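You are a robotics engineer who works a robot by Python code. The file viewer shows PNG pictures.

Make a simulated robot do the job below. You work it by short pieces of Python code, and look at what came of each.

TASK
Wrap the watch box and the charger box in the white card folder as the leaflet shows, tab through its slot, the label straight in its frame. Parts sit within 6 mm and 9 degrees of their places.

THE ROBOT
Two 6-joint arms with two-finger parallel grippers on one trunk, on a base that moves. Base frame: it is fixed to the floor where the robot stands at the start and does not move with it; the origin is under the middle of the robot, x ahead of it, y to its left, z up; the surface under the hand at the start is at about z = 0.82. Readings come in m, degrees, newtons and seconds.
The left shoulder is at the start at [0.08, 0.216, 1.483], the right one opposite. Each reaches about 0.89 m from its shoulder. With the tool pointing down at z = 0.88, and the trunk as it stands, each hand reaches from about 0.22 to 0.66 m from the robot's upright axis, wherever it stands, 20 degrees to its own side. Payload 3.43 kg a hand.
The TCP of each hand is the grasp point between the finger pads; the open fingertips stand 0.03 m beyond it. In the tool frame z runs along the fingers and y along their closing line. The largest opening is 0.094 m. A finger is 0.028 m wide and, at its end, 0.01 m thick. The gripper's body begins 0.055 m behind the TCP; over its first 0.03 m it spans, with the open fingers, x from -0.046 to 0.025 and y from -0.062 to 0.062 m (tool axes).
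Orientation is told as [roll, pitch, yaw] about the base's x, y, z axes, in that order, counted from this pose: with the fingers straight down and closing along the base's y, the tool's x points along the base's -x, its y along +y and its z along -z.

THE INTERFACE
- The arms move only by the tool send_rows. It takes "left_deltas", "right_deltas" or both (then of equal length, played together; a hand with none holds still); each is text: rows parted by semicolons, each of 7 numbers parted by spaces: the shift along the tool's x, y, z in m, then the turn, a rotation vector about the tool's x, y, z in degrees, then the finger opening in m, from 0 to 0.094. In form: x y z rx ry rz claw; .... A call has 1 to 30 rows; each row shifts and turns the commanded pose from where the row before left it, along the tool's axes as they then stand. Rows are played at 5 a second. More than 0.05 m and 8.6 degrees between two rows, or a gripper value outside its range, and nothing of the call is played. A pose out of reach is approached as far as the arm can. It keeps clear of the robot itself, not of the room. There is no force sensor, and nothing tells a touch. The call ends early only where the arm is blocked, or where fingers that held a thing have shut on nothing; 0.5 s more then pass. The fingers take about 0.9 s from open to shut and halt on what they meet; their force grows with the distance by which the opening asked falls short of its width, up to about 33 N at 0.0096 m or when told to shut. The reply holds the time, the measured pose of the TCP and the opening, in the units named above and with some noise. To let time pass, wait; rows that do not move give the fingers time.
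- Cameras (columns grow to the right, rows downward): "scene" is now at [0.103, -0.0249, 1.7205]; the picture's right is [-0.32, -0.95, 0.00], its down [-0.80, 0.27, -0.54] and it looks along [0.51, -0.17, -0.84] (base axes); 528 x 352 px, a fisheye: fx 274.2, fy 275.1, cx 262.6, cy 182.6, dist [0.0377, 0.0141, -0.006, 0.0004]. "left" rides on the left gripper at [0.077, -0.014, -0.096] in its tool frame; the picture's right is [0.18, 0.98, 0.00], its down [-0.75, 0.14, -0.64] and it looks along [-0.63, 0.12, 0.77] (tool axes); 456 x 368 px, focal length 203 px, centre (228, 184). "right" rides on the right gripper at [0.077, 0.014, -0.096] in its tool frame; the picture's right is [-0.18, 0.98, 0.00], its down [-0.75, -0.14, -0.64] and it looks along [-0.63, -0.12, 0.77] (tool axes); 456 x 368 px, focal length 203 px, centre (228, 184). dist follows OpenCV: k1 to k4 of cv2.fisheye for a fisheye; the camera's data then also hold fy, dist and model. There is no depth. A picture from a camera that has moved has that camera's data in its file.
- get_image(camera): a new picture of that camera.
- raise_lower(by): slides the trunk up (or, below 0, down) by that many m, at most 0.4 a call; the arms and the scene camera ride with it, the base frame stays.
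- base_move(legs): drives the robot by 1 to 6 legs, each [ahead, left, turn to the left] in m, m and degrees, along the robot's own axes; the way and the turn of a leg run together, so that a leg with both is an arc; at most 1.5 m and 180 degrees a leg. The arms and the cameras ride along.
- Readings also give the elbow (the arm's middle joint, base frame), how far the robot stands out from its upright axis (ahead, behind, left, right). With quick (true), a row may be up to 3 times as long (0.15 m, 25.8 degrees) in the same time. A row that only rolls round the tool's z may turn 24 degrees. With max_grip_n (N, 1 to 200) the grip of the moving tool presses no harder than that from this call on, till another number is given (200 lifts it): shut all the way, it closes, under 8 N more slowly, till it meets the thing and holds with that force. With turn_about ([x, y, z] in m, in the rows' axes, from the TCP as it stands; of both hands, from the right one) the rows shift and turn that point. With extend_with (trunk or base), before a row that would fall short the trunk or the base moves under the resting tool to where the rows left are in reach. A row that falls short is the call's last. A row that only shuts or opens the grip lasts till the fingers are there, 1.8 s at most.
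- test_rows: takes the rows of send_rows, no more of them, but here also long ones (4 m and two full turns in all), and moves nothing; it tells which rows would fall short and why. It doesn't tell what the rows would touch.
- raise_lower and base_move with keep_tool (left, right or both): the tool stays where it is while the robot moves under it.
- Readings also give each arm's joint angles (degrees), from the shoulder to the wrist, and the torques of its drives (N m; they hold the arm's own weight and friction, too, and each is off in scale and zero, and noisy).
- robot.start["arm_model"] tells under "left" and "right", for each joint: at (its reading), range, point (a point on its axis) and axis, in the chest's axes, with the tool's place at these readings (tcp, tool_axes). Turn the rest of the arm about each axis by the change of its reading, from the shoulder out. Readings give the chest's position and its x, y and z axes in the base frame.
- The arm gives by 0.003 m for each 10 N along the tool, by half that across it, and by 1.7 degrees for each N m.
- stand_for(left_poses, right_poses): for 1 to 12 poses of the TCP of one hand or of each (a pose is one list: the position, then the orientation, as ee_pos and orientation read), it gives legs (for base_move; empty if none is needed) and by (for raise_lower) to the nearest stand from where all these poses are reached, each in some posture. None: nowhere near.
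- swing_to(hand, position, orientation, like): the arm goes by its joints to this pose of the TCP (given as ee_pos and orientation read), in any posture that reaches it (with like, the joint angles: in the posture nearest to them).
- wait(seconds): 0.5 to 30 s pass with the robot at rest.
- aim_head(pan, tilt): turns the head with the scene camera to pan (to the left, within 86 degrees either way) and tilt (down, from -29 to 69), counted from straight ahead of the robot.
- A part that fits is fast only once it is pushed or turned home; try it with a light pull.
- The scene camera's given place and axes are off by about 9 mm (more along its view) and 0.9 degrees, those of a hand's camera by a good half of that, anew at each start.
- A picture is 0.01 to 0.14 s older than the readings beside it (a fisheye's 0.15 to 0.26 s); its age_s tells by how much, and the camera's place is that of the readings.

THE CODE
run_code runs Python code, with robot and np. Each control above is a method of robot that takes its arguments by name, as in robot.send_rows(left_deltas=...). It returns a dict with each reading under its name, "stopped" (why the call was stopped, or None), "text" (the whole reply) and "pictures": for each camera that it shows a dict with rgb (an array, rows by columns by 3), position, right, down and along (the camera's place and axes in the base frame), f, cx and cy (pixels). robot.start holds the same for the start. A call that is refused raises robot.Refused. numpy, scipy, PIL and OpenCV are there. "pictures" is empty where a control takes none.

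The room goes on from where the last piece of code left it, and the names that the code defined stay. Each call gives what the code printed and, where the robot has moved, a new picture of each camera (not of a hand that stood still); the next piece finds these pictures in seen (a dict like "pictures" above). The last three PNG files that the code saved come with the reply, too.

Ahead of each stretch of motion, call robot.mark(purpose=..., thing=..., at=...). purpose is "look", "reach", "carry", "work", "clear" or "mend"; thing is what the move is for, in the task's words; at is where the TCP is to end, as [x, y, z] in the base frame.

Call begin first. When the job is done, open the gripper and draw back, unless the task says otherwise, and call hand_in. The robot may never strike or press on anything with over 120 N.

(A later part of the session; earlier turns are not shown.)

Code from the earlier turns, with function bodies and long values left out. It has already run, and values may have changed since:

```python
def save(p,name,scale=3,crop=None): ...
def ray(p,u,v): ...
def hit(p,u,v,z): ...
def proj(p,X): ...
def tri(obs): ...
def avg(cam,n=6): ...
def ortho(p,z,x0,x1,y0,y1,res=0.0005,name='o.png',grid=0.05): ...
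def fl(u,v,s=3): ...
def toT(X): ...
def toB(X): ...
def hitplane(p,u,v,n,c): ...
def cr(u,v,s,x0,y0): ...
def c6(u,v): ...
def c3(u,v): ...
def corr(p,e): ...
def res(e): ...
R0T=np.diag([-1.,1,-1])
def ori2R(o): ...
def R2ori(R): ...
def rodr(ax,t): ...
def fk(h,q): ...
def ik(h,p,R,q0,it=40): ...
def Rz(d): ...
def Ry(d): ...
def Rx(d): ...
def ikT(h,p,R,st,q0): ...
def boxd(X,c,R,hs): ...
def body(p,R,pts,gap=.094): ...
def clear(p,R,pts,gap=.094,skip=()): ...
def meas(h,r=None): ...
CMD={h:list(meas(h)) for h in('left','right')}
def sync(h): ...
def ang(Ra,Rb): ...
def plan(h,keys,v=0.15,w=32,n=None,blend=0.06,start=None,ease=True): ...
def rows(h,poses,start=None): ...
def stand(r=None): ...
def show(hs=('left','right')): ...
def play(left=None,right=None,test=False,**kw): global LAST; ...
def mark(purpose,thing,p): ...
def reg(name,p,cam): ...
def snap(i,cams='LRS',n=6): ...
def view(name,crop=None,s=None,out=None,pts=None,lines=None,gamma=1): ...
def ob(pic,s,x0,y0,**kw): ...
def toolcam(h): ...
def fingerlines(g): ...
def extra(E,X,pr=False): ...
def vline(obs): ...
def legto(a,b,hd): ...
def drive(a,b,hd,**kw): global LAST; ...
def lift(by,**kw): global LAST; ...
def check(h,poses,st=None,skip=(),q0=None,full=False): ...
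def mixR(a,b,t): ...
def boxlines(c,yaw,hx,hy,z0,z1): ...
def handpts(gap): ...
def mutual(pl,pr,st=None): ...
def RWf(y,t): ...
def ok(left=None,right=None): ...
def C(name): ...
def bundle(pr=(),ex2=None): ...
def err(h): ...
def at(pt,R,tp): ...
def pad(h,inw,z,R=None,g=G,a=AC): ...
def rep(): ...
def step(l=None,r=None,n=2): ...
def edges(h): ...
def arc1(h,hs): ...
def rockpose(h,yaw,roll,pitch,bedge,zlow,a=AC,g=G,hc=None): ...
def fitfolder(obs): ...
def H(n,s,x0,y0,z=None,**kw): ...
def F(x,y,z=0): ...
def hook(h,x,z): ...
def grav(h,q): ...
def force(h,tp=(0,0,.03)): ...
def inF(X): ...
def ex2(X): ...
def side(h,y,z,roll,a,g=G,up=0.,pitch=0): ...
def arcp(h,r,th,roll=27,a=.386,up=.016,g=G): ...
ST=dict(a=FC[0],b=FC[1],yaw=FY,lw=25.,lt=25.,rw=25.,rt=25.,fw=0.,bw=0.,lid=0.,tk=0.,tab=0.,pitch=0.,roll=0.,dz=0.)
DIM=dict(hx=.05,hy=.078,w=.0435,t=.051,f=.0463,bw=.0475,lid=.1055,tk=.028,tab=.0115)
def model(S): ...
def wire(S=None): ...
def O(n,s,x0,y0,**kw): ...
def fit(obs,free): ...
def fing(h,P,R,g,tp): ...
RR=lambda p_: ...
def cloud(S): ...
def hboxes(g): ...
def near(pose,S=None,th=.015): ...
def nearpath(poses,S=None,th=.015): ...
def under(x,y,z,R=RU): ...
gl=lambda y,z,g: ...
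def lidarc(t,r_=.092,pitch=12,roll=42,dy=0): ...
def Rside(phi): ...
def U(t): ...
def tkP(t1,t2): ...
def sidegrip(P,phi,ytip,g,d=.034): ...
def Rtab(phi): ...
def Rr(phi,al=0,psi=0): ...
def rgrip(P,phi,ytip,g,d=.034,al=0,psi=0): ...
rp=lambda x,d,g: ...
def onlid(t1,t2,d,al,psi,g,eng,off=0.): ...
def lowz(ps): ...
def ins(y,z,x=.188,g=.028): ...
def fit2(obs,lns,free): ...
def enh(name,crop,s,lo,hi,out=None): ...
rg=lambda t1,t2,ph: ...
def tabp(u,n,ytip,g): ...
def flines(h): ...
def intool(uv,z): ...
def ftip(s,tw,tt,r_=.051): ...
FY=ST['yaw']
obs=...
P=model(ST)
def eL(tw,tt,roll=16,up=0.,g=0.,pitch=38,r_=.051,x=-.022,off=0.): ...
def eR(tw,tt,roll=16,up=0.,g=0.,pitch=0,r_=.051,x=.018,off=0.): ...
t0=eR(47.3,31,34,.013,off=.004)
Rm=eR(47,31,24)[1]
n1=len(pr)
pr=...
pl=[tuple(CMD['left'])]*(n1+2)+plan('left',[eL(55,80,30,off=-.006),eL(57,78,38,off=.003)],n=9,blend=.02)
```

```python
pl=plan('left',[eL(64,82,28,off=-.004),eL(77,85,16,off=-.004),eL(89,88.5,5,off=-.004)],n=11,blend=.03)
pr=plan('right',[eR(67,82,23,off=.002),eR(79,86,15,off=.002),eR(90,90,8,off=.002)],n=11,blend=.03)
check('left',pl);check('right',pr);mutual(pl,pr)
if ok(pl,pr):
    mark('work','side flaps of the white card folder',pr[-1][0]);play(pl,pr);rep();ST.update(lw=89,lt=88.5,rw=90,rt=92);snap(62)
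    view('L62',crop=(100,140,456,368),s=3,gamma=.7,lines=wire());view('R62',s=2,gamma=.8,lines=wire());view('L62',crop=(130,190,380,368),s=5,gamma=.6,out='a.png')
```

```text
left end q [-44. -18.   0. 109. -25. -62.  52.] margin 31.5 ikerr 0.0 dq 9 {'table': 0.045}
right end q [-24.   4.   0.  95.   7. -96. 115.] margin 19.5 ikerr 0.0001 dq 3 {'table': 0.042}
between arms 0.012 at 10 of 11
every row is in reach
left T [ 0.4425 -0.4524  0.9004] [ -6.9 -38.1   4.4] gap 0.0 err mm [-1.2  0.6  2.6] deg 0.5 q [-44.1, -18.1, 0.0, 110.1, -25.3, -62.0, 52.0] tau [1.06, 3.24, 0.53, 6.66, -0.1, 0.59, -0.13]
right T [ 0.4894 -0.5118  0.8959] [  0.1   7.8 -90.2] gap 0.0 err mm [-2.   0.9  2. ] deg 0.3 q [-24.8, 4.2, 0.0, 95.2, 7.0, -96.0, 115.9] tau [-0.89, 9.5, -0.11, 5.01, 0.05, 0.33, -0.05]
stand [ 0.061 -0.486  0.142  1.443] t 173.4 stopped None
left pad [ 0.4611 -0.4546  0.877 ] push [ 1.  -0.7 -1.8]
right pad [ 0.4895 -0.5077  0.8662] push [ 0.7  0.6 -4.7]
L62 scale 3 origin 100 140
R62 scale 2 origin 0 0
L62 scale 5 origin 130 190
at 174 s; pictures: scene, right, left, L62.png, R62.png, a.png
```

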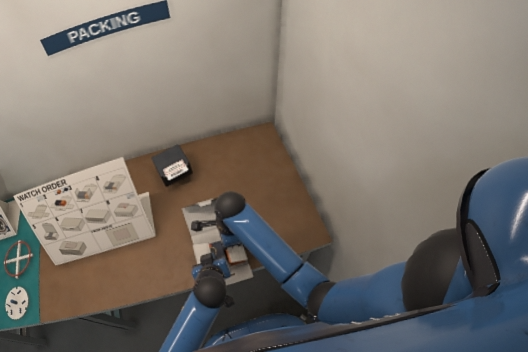

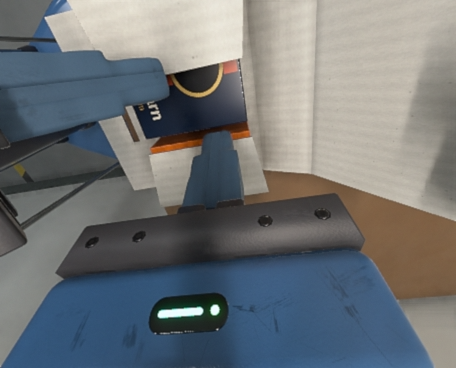

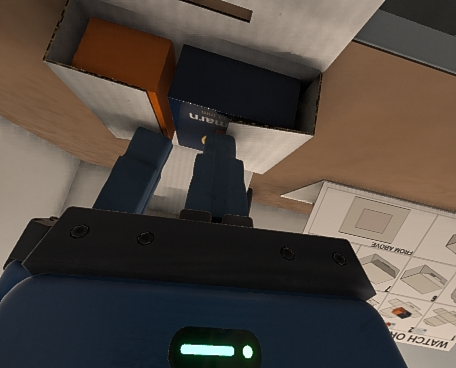

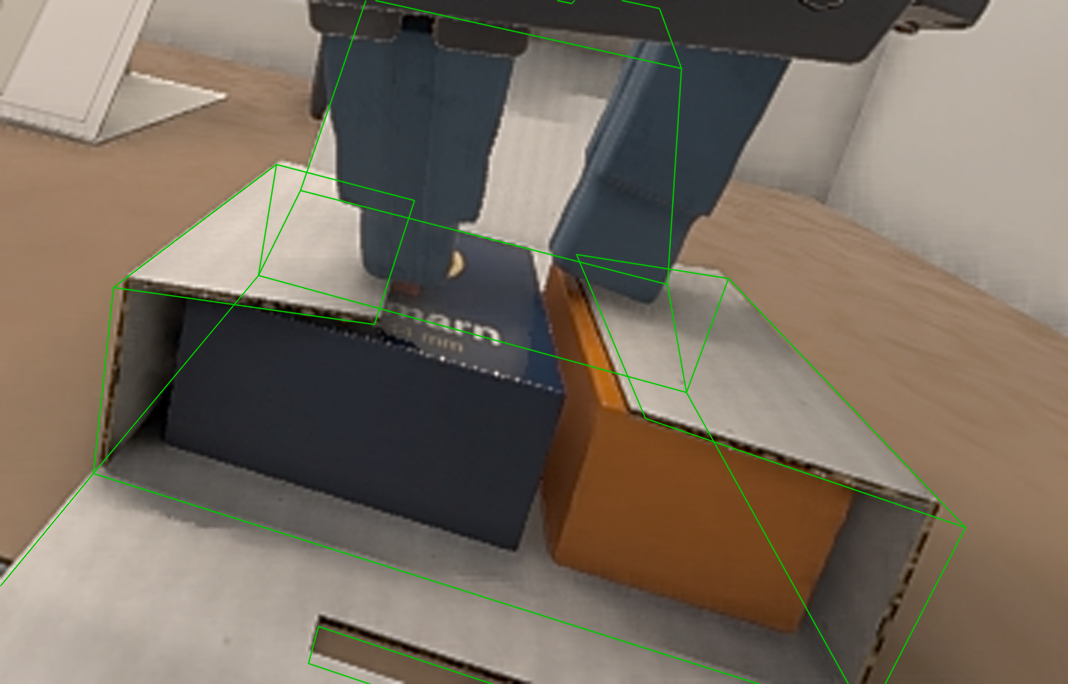

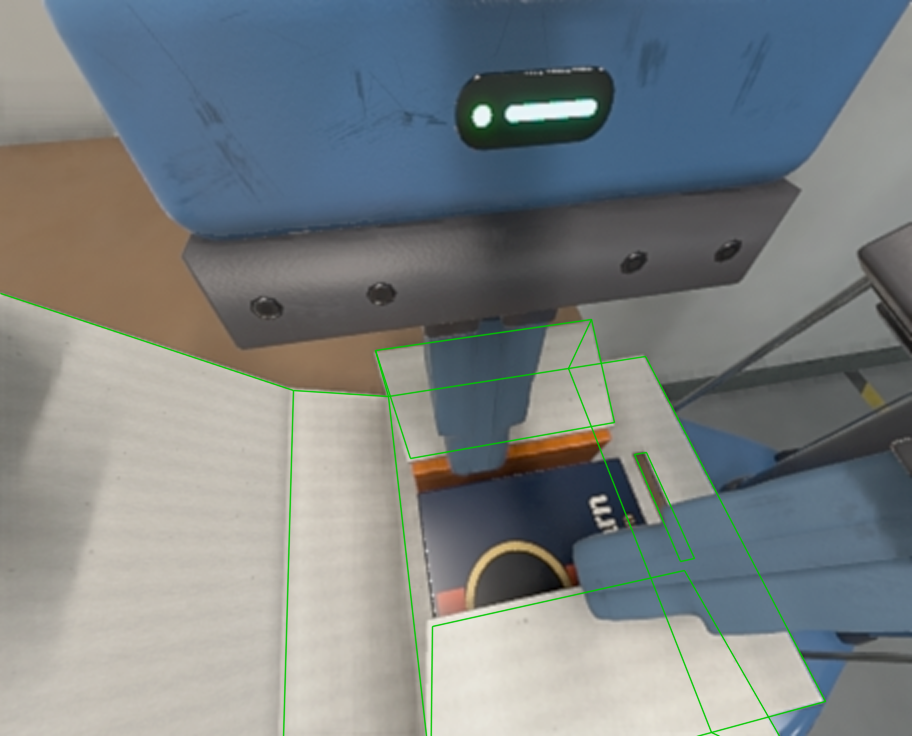

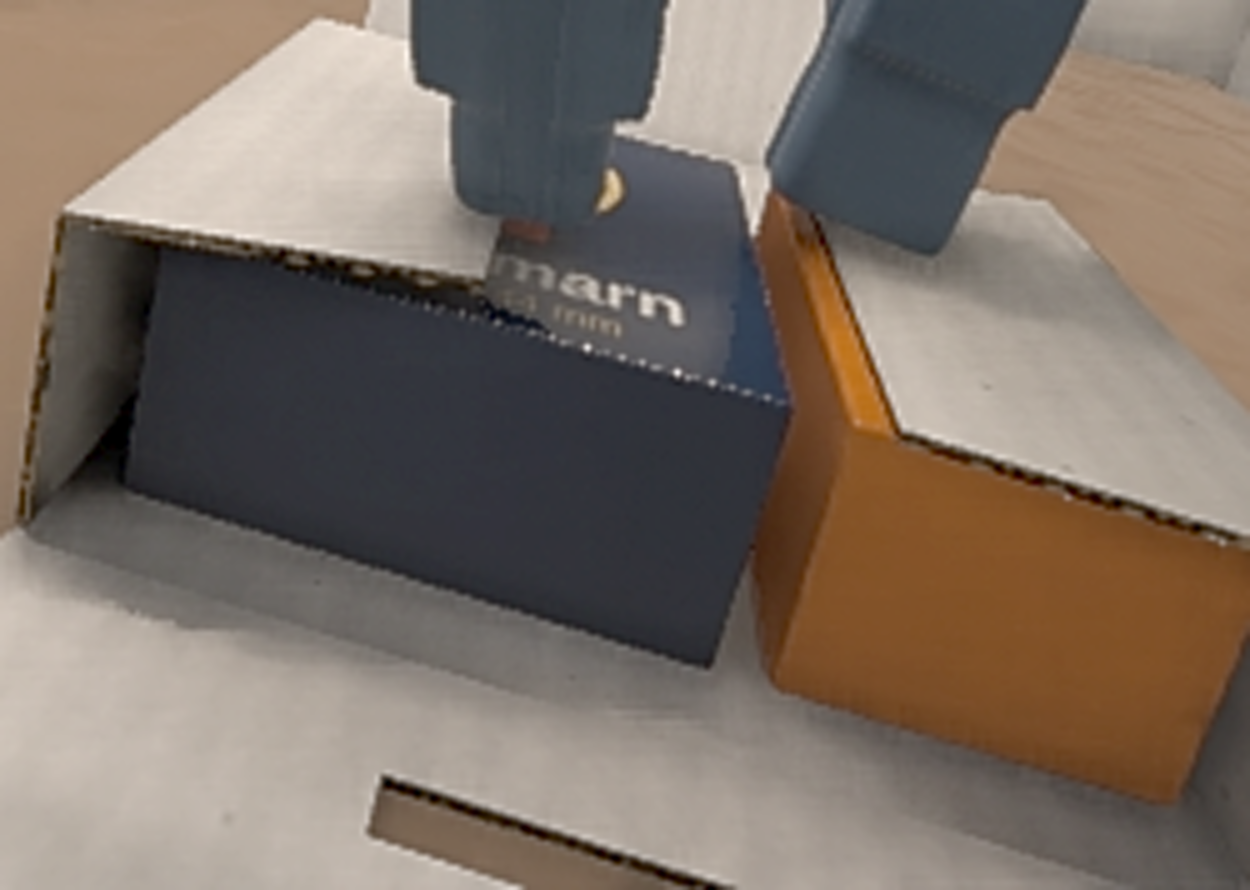

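```python
def hcloud(ps):
    p,R,g=ps;X=[]
    for n,(c,hs) in hboxes(g).items():
        G_=np.stack(np.meshgrid(*[np.linspace(-1,1,max(2,int(h*2/.008)+1)) for h in hs]),-1).reshape(-1,3);G_=G_[np.abs(G_).max(1)>.999]
        if n=='wrist': G_[:,:2]/=np.maximum(1,np.linalg.norm(G_[:,:2],axis=1))[:,None]
        X.append((n,(np.array(c)+G_*hs)@R.T+p))
    return X
def hands(pl,pr):
    n=max(len(pl),len(pr));pl=list(pl)+[pl[-1]]*(n-len(pl));pr=list(pr)+[pr[-1]]*(n-len(pr));o=[]
    for i,(a,b) in enumerate(zip(pl,pr)):
        o.append(min((round(float(boxd((X-b[0])@b[1],np.array(c),np.eye(3),np.array(hs)).min())*1000),n1,n2,i) for n1,X in hcloud(a) for n2,(c,hs) in hboxes(b[2]).items()))
    print('hands',min(o),'end',o[-1])
hands([CMD['left']],[CMD['right']])
p,R,g=CMD['left'];cp=p+R@[.013,.004,.029];print(inF(cp))
def holdL(ge,gc,roll,pitch,d=(0,0,0)):
    R=Rz(FY)@Rx(-roll)@Ry(-pitch)@R0T;return (at(cp+d,R,[.013,ge/2+.004,.029]),R,gc)
GH=.058
ge=np.array([0,4,10,17,24,31,38,45,52,56,58,58])/1000;gc=np.minimum(GH,ge+.012)
pl=[(p,R,.012)]+[holdL(ge[i],gc[i],np.interp(i,[0,8,11],[5,3,0]),np.interp(i,[0,6],[38,50])) for i in range(1,12)]
hands(pl,[CMD['right']]);check('left',pl);ok(pl)
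def lidR(t1,t2,lean,g=0.,L=.078,y=-.015,roll=38,off=.002):
    R=Rz(FY)@Ry(lean)@Rx(roll)@Rz(-90)@R0T;q=np.array([.05,y,0])+DIM['bw']*U(t1)+L*U(t1+t2)-off*U(t1+t2+90)
    return (at(F(*q),R,[-.013,-(g/2+.007),.029]),R,g)
print(lidR(90,90,0)[1].round(2))
def tipR(x,y,z,lean,roll,g=0.):
    R=Rz(FY)@Ry(lean)@Rx(roll)@Rz(-90)@R0T;return (at(F(x,y,z),R,[-.013,-(g/2+.007),.029]),R,g)
print(inF(model(ST)['lidR']),inF(model(ST)['tkR']))
pr=plan('right',[tipR(.014,-.042,.062,0,12),tipR(.10,-.035,.135,-8,30),tipR(.165,-.025,.145,-10,38),tipR(.182,-.02,.115,-6,38),tipR(.180,-.02,.083,0,38)],v=.11,blend=.04)
check('right',pr);hands(pl[-1:],pr);nearpath(pr[3:],None,.02);ok(None,pr)
for t2 in(42,48,54,60): print(t2,near(pl[-1],{**ST,'bw':90,'lid':t2},.02));hands(pl[-1:],[lidR(90,t2,33,.05)])
```

```text
hands (11, 'plate', 'body', 0) end (11, 'plate', 'body', 0)
[-0.022   0.0278  0.0457]
hands (3, 'tip-', 'fin-', 5) end (4, 'tip-', 'fin-', 11)
left end q [-57. -15.   0. 102. -46. -63.  70.] margin 37.8 ikerr 0.0001 dq 3 {'table': 0.044}
every row is in reach
[[-0.    1.   -0.  ]
 [ 0.79  0.    0.62]
 [ 0.62  0.   -0.79]]
[ 0.1566 -0.078   0.1048] [ 0.1416 -0.0563  0.1285]
right end q [ -7.  29.   0.  59.  38. -84.  95.] margin 17.8 ikerr 0.0 dq 8 {'table': 0.05}
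hands (6, 'tip-', 'fin-', 0) end (168, 'tip-', 'plate', 13)
near 11 {'tip+/tk': (11, 4), 'tip-/tk': (11, 5), 'tip+/tab': (15, 4), 'tip-/tab': (13, 5), 'fin-/tk': (12, 10), 'fin-/lid': (12, 10)}
every row is in reach
42 {'tip+/lt': 0, 'fin+/lt': 11, 'tip-/rt': 2, 'fin-/rt': 14, 'fin+/tk': 10, 'car+/tk': 15, 'fin-/tk': 10, 'car-/tk': 15, 'fin+/tab': 8, 'car+/tab': 15, 'fin-/tab': 15, 'car-/tab': 17, 'tip+/boxes': 7, 'fin+/boxes': 19, 'tip-/boxes': 7, 'fin-/boxes': 19}
hands (36, 'fin-', 'tip-', 0) end (36, 'fin-', 'tip-', 0)
48 {'tip+/lt': 0, 'fin+/lt': 11, 'tip-/rt': 2, 'fin-/rt': 14, 'fin+/tk': -3, 'car+/tk': 16, 'fin-/tk': -3, 'car-/tk': 16, 'fin+/tab': 2, 'car+/tab': 16, 'fin-/tab': 12, 'car-/tab': 18, 'tip+/boxes': 7, 'fin+/boxes': 19, 'tip-/boxes': 7, 'fin-/boxes': 19}
hands (30, 'fin-', 'tip-', 0) end (30, 'fin-', 'tip-', 0)
54 {'tip+/lt': 0, 'fin+/lt': 11, 'tip-/rt': 2, 'fin-/rt': 14, 'tip+/lid': 16, 'fin+/lid': 12, 'tip-/lid': 16, 'fin-/lid': 12, 'fin+/tk': -8, 'car+/tk': 19, 'fin-/tk': -9, 'car-/tk': 19, 'fin+/tab': 2, 'car+/tab': 19, 'fin-/tab': 12, 'tip+/boxes': 7, 'fin+/boxes': 19, 'tip-/boxes': 7, 'fin-/boxes': 19}
hands (24, 'fin-', 'tip-', 0) end (24, 'fin-', 'tip-', 0)
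60 {'tip+/lt': 0, 'fin+/lt': 11, 'tip-/rt': 2, 'fin-/rt': 14, 'tip+/lid': 8, 'fin+/lid': 1, 'tip-/lid': 8, 'fin-/lid': 1, 'fin+/tk': -8, 'fin-/tk': -8, 'fin+/tab': 2, 'fin-/tab': 12, 'tip+/boxes': 7, 'fin+/boxes': 19, 'tip-/boxes': 7, 'fin-/boxes': 19}
hands (19, 'fin-', 'tip-', 0) end (19, 'fin-', 'tip-', 0)
at 174 s; pictures: scene
```

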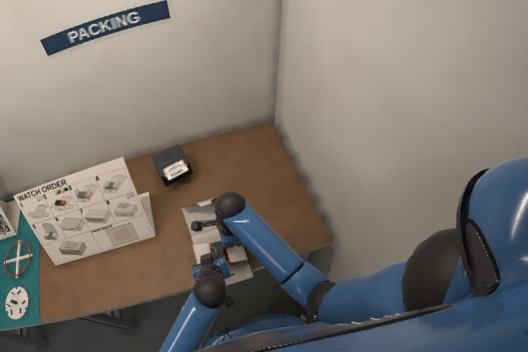

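```python
pl=[holdL(ge[i],gc[i],np.interp(i,[0,8,11],[5,3,0]),np.interp(i,[0,5],[38,43]),[-.001*min(1,i/5),0,0]) for i in range(1,12)]
p2,R2,g2=CMD['right'];c2=p2+R2@[-.013,.004,.029];R3=Ry(8)@R2
pr=plan('right',[(at(c2,R3,[-.013,.004,.029]),R3,0.)],n=5)
hands(pl,pr);check('right',pr);mutual(pl,pr)
if ok(pl,pr):
    mark('work','side flaps of the white card folder',pl[-1][0]);play([(p,R,.012)]+pl,[tuple(CMD['right'])]+pr);rep();snap(63)
    view('R63',s=2,gamma=.8,lines=wire());view('L63',crop=(100,170,380,368),s=4,gamma=.6)
```

```text
hands (5, 'tip-', 'fin-', 9) end (5, 'tip-', 'fin-', 10)
right end q [ -22.    9.    0.   88.   11. -101.  115.] margin 13.5 ikerr 0.0001 dq 2 {'table': 0.042}
between arms 0.007 at 9 of 11
every row is in reach
left T [ 0.4383 -0.4848  0.8994] [ -0.3 -43.1   0.4] gap 0.0571 err mm [-1.8 -0.1  2.6] deg 0.3 q [-54.0, -14.0, 0.0, 104.7, -36.9, -66.8, 61.8] tau [0.89, 4.25, 0.58, 6.3, -0.45, 0.25, -0.13]
right T [ 0.494  -0.5134  0.8959] [ -7.9   8.1 -91.3] gap 0.0 err mm [-1.6 -0.7  1.7] deg 0.3 q [-22.7, 8.6, 0.0, 89.5, 10.8, -101.8, 115.5] tau [0.26, 10.32, 0.14, 5.57, -0.07, 0.02, -0.06]
stand [ 0.061 -0.485  0.147  1.442] t 176.6 stopped None
left pad [ 0.4587 -0.4562  0.8774] push [ 1.1  0.5 -1.7]
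right pad [ 0.49   -0.5091  0.8665] push [ 0.1 -1.1 -2.4]
R63 scale 2 origin 0 0
L63 scale 4 origin 100 170
at 177 s; pictures: scene, right, left, R63.png, L63.png
```

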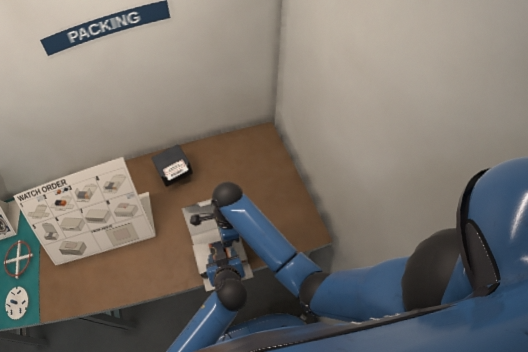

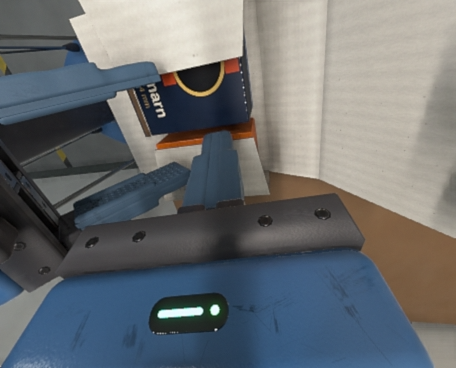

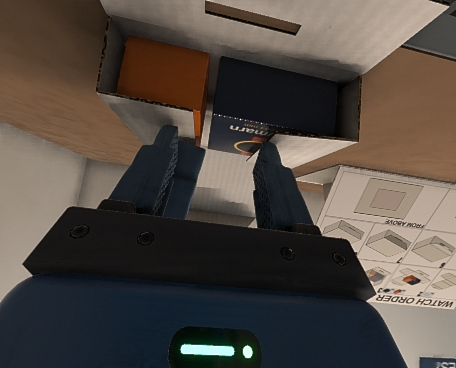

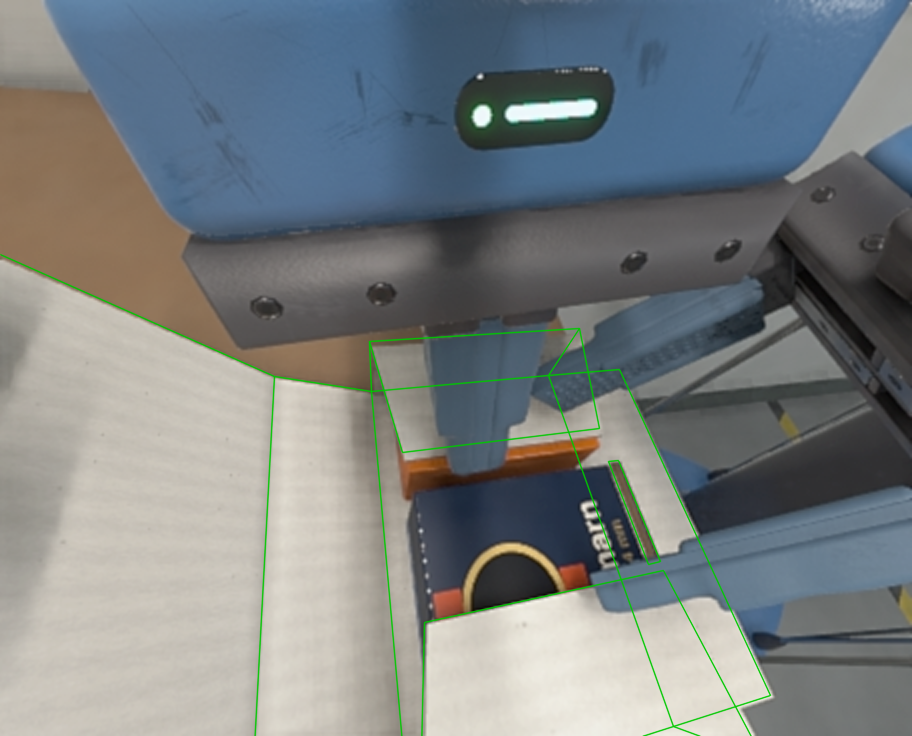

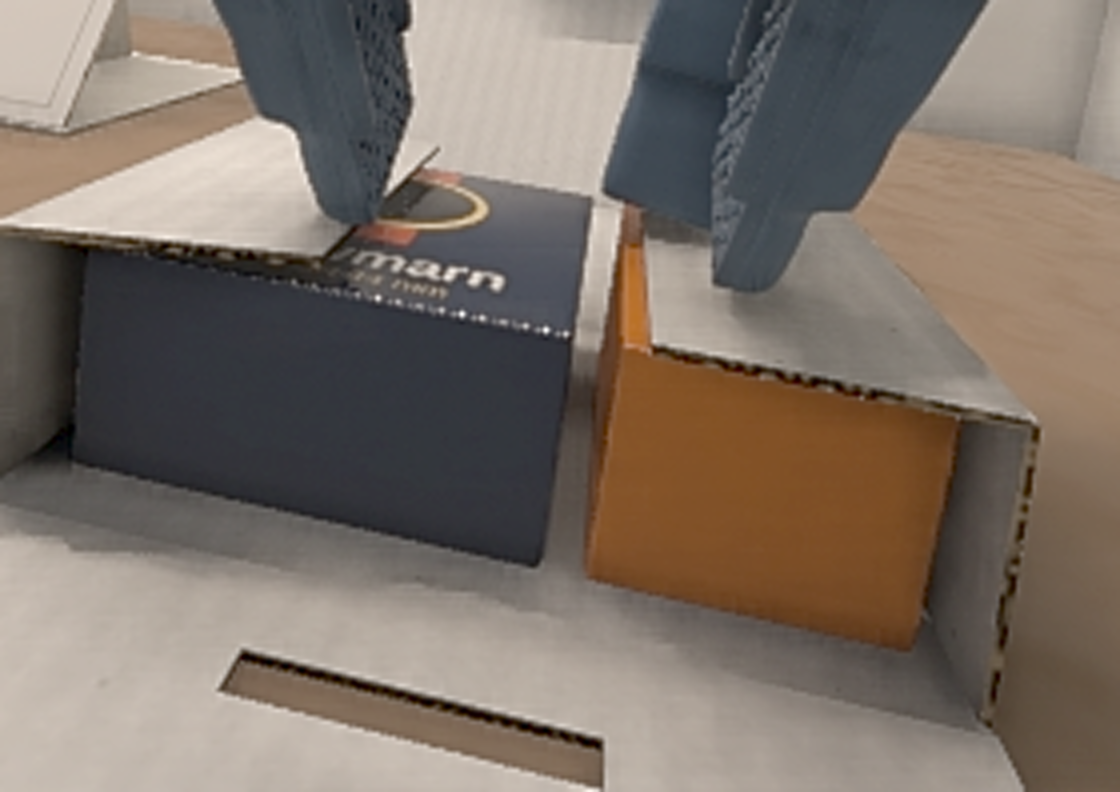

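```python
def apx(t1,t2,lean,dx=0,dz=0):
    q=tkP(t1,t2)+Ry(lean)@[.011,0,-.023];return tipR(q[0]+dx,-.02,q[2]+dz,lean,38)
pr=plan('right',[tipR(.016,-.043,.064,6,12),tipR(.10,-.035,.138,-8,30),tipR(.168,-.025,.146,-10,38),tipR(.183,-.02,.115,-6,38),apx(26,27,0,.010)],v=.11,blend=.04)
n1=len(pr)
pr+=plan('right',[apx(26,27,0),apx(42,28,4),apx(58,30,10),apx(70,32,15)],v=.065,blend=.03,start=pr[-1])
pl=[tuple(CMD['left'])]*5+plan('left',[holdL(GH,GH,0,52,[-.0015,0,0])],n=8)
check('right',pr);check('left',pl);hands(pl,pr);mutual(pl,pr);nearpath(pr[3:n1],None,.02)
if ok(pl,pr):
    mark('work','lid of the white card folder',pr[-1][0]);play(pl,pr);rep();ST.update(bw=70,lid=32,rt=88);snap(64)
    view('R64',s=2,gamma=.8,lines=wire());view('L64',s=2,gamma=.6,lines=wire());view('S64',crop=(160,170,300,300),s=7,gamma=.8,lines=wire())
```

```text
right end q [  -9.   14.    0.   88.   41. -105.  114.] margin 10.0 ikerr 0.0001 dq 7 {'table': 0.05}
left end q [-58. -15.   0. 101. -49. -63.  73.] margin 43.0 ikerr 0.0 dq 2 {'table': 0.045}
hands (11, 'tip-', 'fin-', 0) end (77, 'tip-', 'tip-', 25)
between arms 0.013 at 0 of 26
near 11 {'tip+/tk': (13, 4), 'tip-/tk': (13, 5), 'tip+/tab': (16, 4), 'tip-/tab': (15, 5), 'fin-/tk': (10, 10), 'tip-/lid': (18, 10), 'fin-/lid': (10, 10)}
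every row is in reach
left T [ 0.4327 -0.4835  0.8972] [ -0.7 -51.9   0.7] gap 0.0571 err mm [-2.3  1.2  2.4] deg 0.5 q [-58.8, -15.9, 0.0, 101.6, -48.9, -62.8, 73.4] tau [0.29, 3.53, 0.98, 6.24, -0.56, 0.13, -0.06]
right T [ 0.5348 -0.5062  0.9731] [ -18.6   36.6 -101.3] gap 0.0 err mm [-2.3  0.9  1.3] deg 0.2 q [-8.8, 13.5, 0.0, 88.7, 41.7, -105.1, 114.3] tau [-0.39, 13.07, 0.22, 6.12, 0.92, -0.01, -0.08]
stand [ 0.063 -0.485  0.142  1.443] t 182.3 stopped None
left pad [ 0.4563 -0.455   0.8785] push [ 0.5  0.5 -1.3]
right pad [ 0.5287 -0.4877  0.9503] push [-0.8  0.1  0.5]
R64 scale 2 origin 0 0
L64 scale 2 origin 0 0
S64 scale 7 origin 160 170
at 182 s; pictures: scene, right, left, R64.png, L64.png, S64.png
```

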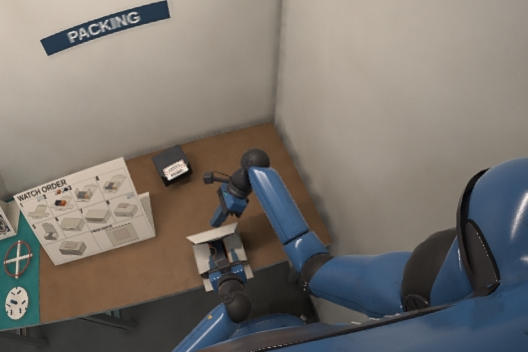

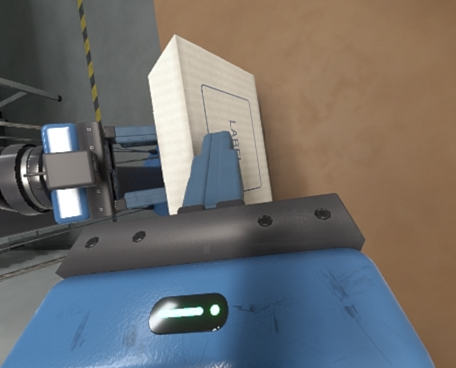

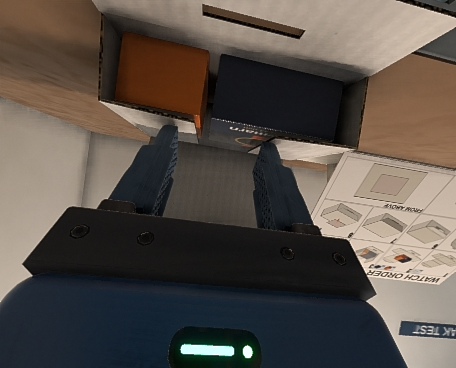

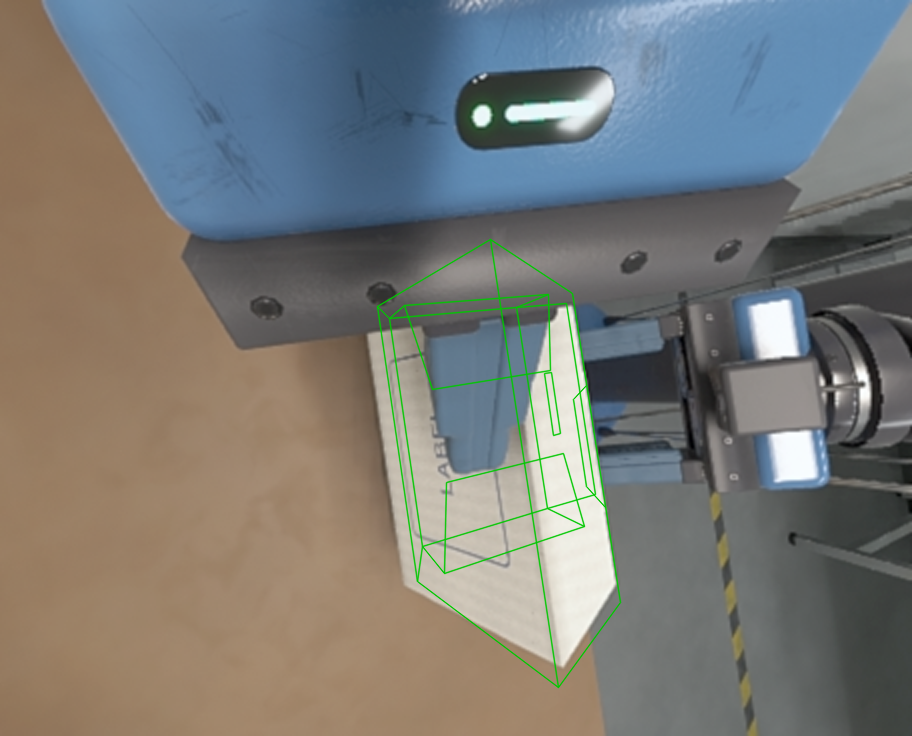

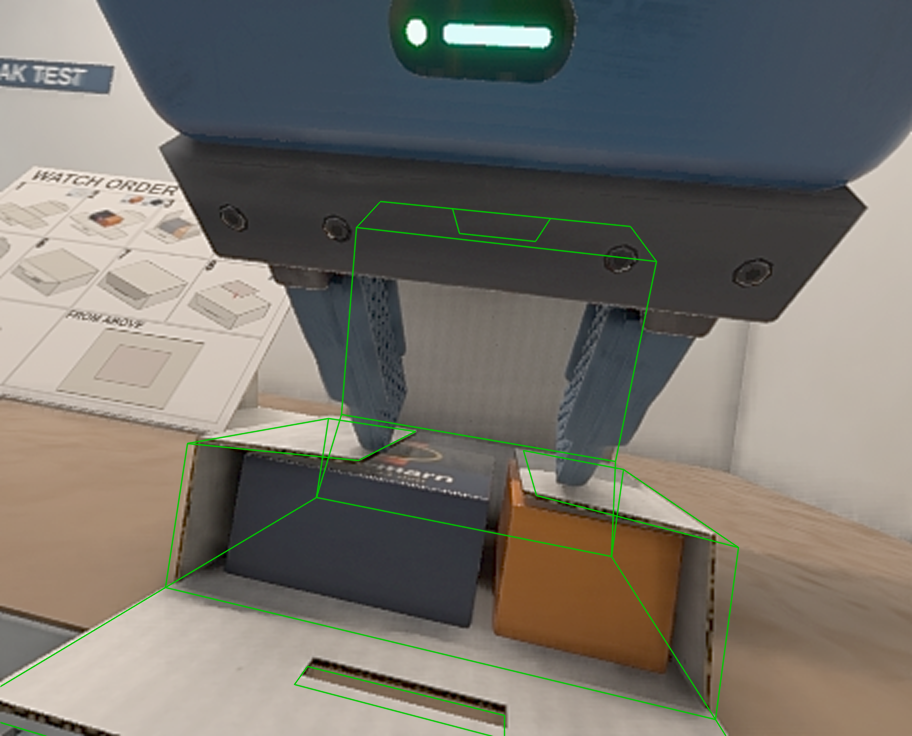

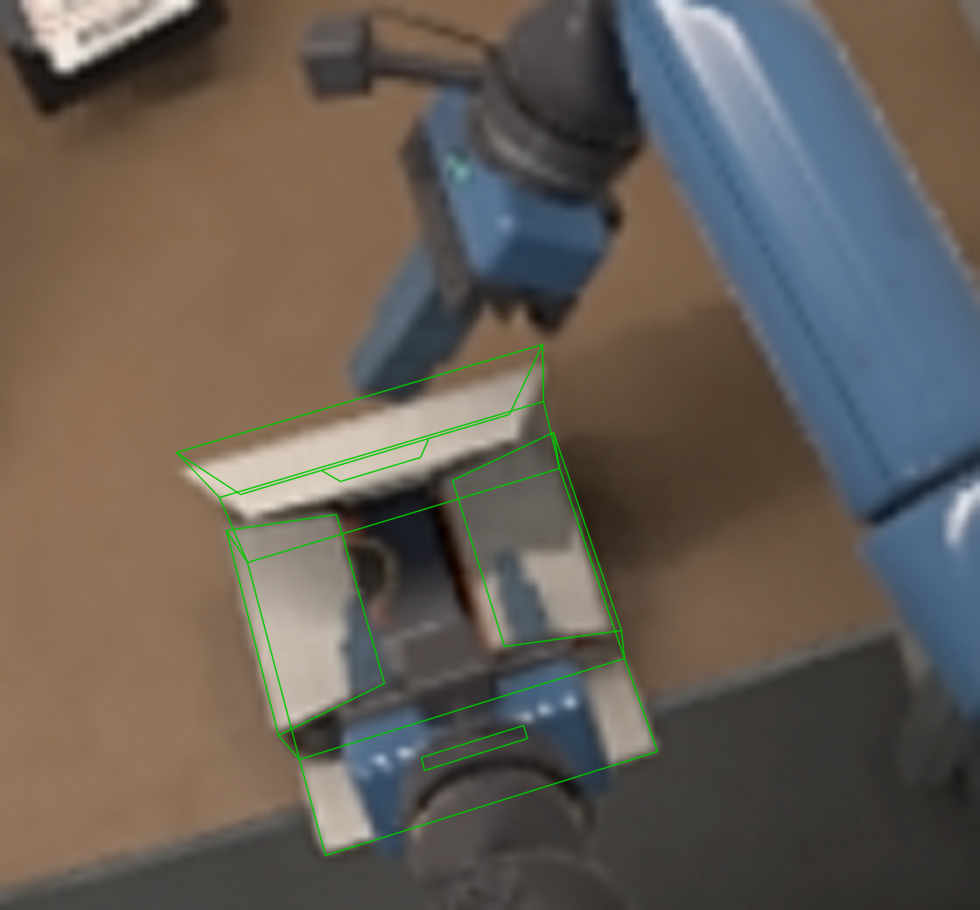

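```python
view('R64',crop=(170,140,330,345),s=4)
obs=O('R64',2,0,0,bwL=(405,585),lidL=(561,668),tkL=(616,585))+O('S64',7,160,170,lidL=(180,472),lidR=(545,362),tkL=(244,520),tkR=(517,438))
fit2(obs,O('R64',2,0,0,bwL_bwR=(367,335),lidL_lidR=(523,430),tkL_tkR=(576,320)),'bw lid tk')
P=model(ST);p,R,g=meas('right');phi=ST['bw']+ST['lid'];o_=inF((P['bwL']+P['bwR'])/2)
for tp in([-.013,-.007,.029],[.013,-.007,.029],[-.013,-.018,.01],[.013,-.018,.01]):
    q=inF(p+R@tp)-o_;print(tp,round(q@U(phi),4),round(q[1],4),round(q@U(phi+90),4))
def onplane(c,uv,X0,n):
    o,d=ray(c,*uv);return o+d*((X0-o)@n)/(d@n)
for uv in[(414,535),(509,568),(390,360)]:
    q=inF(onplane(C('R64'),cr(*uv,2,0,0),P['bwL'],Rz(FY)@U(phi+90)))-o_;print(round(q@U(phi),4),round(q[1],4))
```

```text
R64 scale 4 origin 170 140
{'bw': 60.8, 'lid': 48.5, 'tk': 66.3}
{'R64bwL': 1.3, 'R64lidL': 0.1, 'R64tkL': 0.4, 'S64lidL': 0.5, 'S64lidR': 0.4, 'S64tkL': 0.8, 'S64tkR': 0.3} [-0.3 -0.9  0.5]
[-0.013, -0.007, 0.029] 0.0867 -0.019 -0.0025
[0.013, -0.007, 0.029] 0.1 0.0014 -0.0115
[-0.013, -0.018, 0.01] 0.1052 -0.0308 -0.0018
[0.013, -0.018, 0.01] 0.1185 -0.0103 -0.0108
0.0183 0.0474
0.0863 0.0468
0.0198 -0.0459
at 182 s; pictures: R64.png
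```

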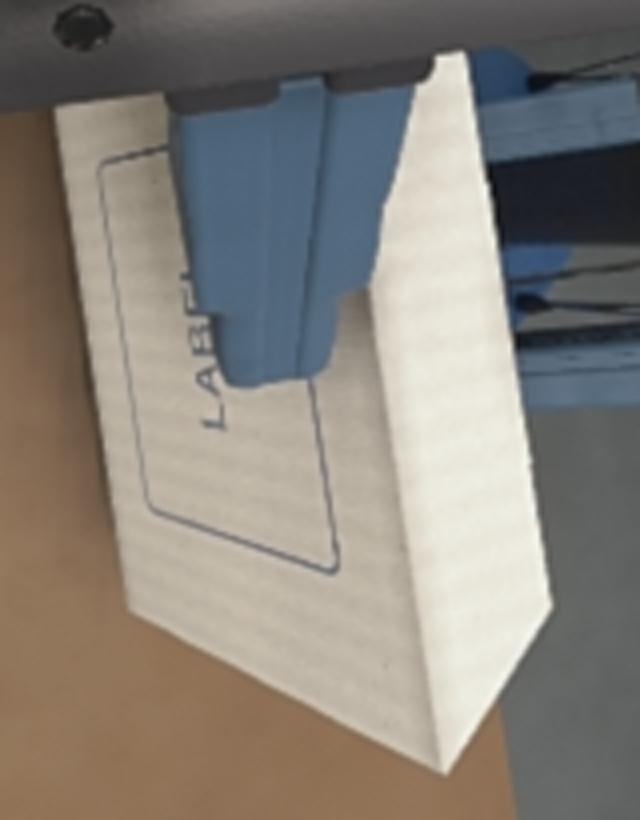

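```python
LL=.0867
pr=plan('right',[lidR(70,47,21,.030,LL,-.019),lidR(80,44.5,26,.064,LL,-.019),lidR(88,43,30,.094,LL,-.019)],n=11,blend=.03)
check('right',pr);hands([CMD['left']],pr);mutual([tuple(CMD['left'])],pr);print(near(CMD['left'],{**ST,'bw':88,'lid':43},.02))
if ok(None,pr):
    mark('work','lid of the white card folder',pr[-1][0]);play(None,pr);rep();ST.update(bw=88,lid=43);snap(65)
    view('R65',s=2,gamma=.8,lines=wire());view('L65',s=2,gamma=.6);view('S65',crop=(160,170,300,300),s=7,gamma=.8,lines=wire())
```

```text
right end q [  -8.   20.    0.   70.   44. -107.  116.] margin 7.3 ikerr 0.0001 dq 2 {'table': 0.06}
hands (39, 'fin-', 'tip-', 10) end (39, 'fin-', 'tip-', 10)
between arms 0.041 at 10 of 11
{'tip+/lt': -1, 'fin+/lt': 10, 'tip-/rt': 0, 'fin-/rt': 11, 'fin+/tk': 17, 'fin-/tk': 17, 'fin+/tab': 12, 'fin-/tab': 20, 'tip+/boxes': 7, 'fin+/boxes': 18, 'tip-/boxes': 7, 'fin-/boxes': 18}
every row is in reach
right T [ 0.5325 -0.5079  0.9356] [ -36.2   32.2 -111.3] gap 0.094 err mm [ 0.6 -1.8  0.7] deg 0.0 q [-8.2, 19.7, 0.0, 70.3, 44.3, -107.5, 116.1] tau [-0.42, 14.35, 0.04, 5.82, 0.6, -0.04, -0.13]
stand [ 0.062 -0.485  0.142  1.443] t 185.0 stopped None
left pad [ 0.4562 -0.4549  0.8785] push [ 2.7  0.1 -2.7]
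right pad [ 0.4799 -0.4895  0.9386] push [ 0.   0.  -1.2]
R65 scale 2 origin 0 0
L65 scale 2 origin 0 0
S65 scale 7 origin 160 170
at 185 s; pictures: scene, right, R65.png, L65.png, S65.png
```

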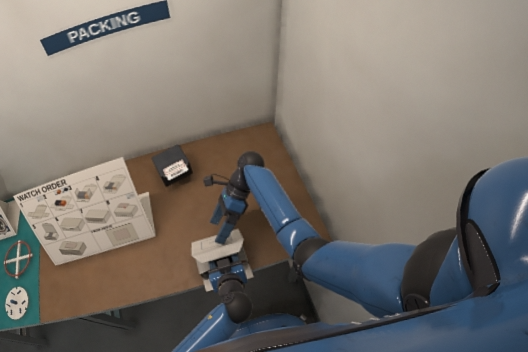

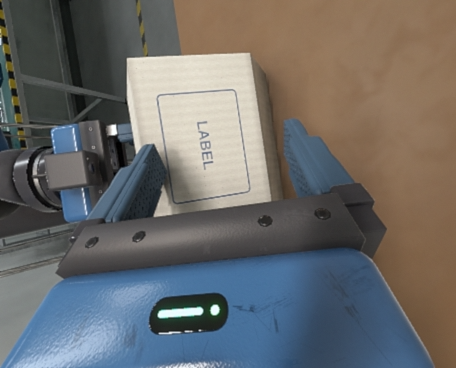

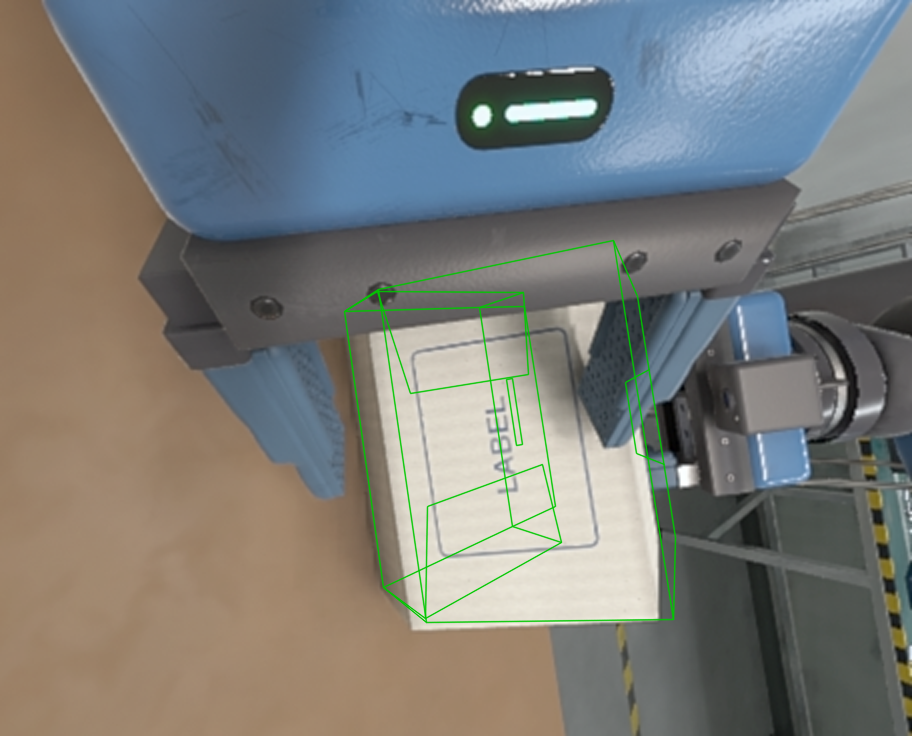

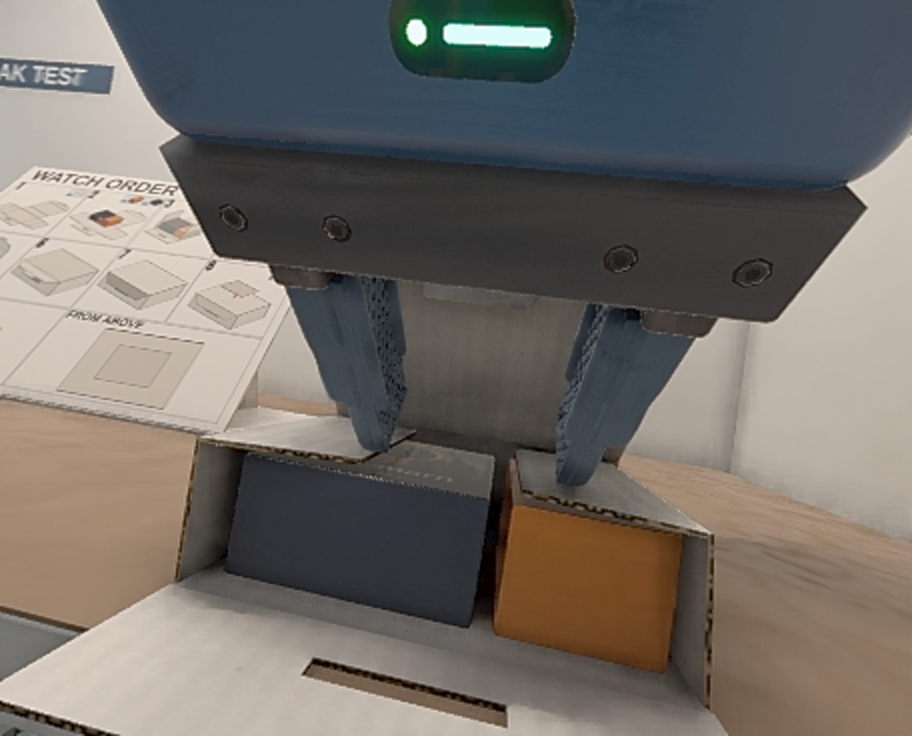

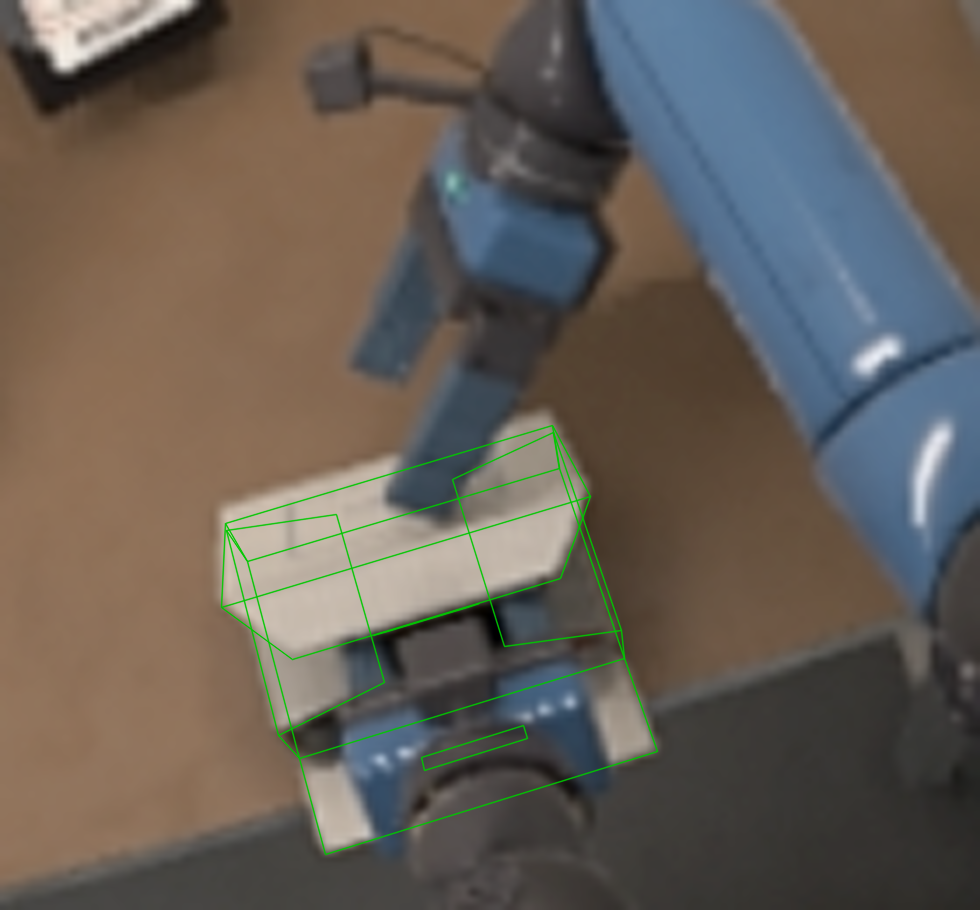

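```python
_model0=model
def model(S):
    P=_model0(S);o=(P['bwL']+P['bwR'])/2;ux=(P['lidL']-P['bwL'])/DIM['lid'];uy=(P['bwL']-P['bwR'])/(2*DIM['hy'])
    for k,l,y in(('mBL',.0185,.0467),('mBR',.0185,-.0467),('mFL',.0863,.0467),('mFR',.0863,-.0467)): P[k]=o+l*ux+y*uy
    return P
obs=O('R65',2,0,0,bwL=(411,630),lidL=(659,620),bBL=(382,585),mBL=(440,557),mFL=(600,546),mBR=(412,351),mFR=(564,327))+O('S65',7,160,170,lidL=(220,602),lidR=(590,492),tkL=(288,660),bwL=(218,507),bwR=(550,410))
fit2(obs,[],'bw lid tk')
def tipinfo():
    P=model(ST);p,R,g=meas('right');phi=ST['bw']+ST['lid'];o_=inF((P['bwL']+P['bwR'])/2)
    for tp in([-.013,-g/2-.007,.029],[-.013,-g/2,.029],[-.013,g/2,.029]):
        q=inF(p+R@tp)-o_;print(np.round(tp,3),'L',round(q@U(phi),4),'y',round(q[1],4),'n',round(q@U(phi+90),4),(q+o_).round(4))
tipinfo()
view('R65',crop=(160,140,350,330),s=5,lines=wire())
```

```text
{'bw': 79.2, 'lid': 54.3, 'tk': 59.9}
{'R65bwL': 0.6, 'R65lidL': 0.3, 'R65bBL': 1.1, 'R65mBL': 0.5, 'R65mFL': 0.8, 'R65mBR': 0.9, 'R65mFR': 1.2, 'S65lidL': 0.1, 'S65lidR': 0.4, 'S65tkL': 1.1, 'S65bwL': 0.6, 'S65bwR': 0.5} []
[-0.013 -0.054  0.029] L 0.0921 y -0.0208 n -0.0021 [-0.0031 -0.0208  0.1149]
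[-0.013 -0.047  0.029] L 0.0854 y -0.0208 n -0.0041 [ 0.003  -0.0208  0.1114]
[-0.013  0.047  0.029] L -0.0047 y -0.0209 n -0.0307 [ 0.0844 -0.0209  0.0644]
R65 scale 5 origin 160 140
at 185 s; pictures: R65.png
```

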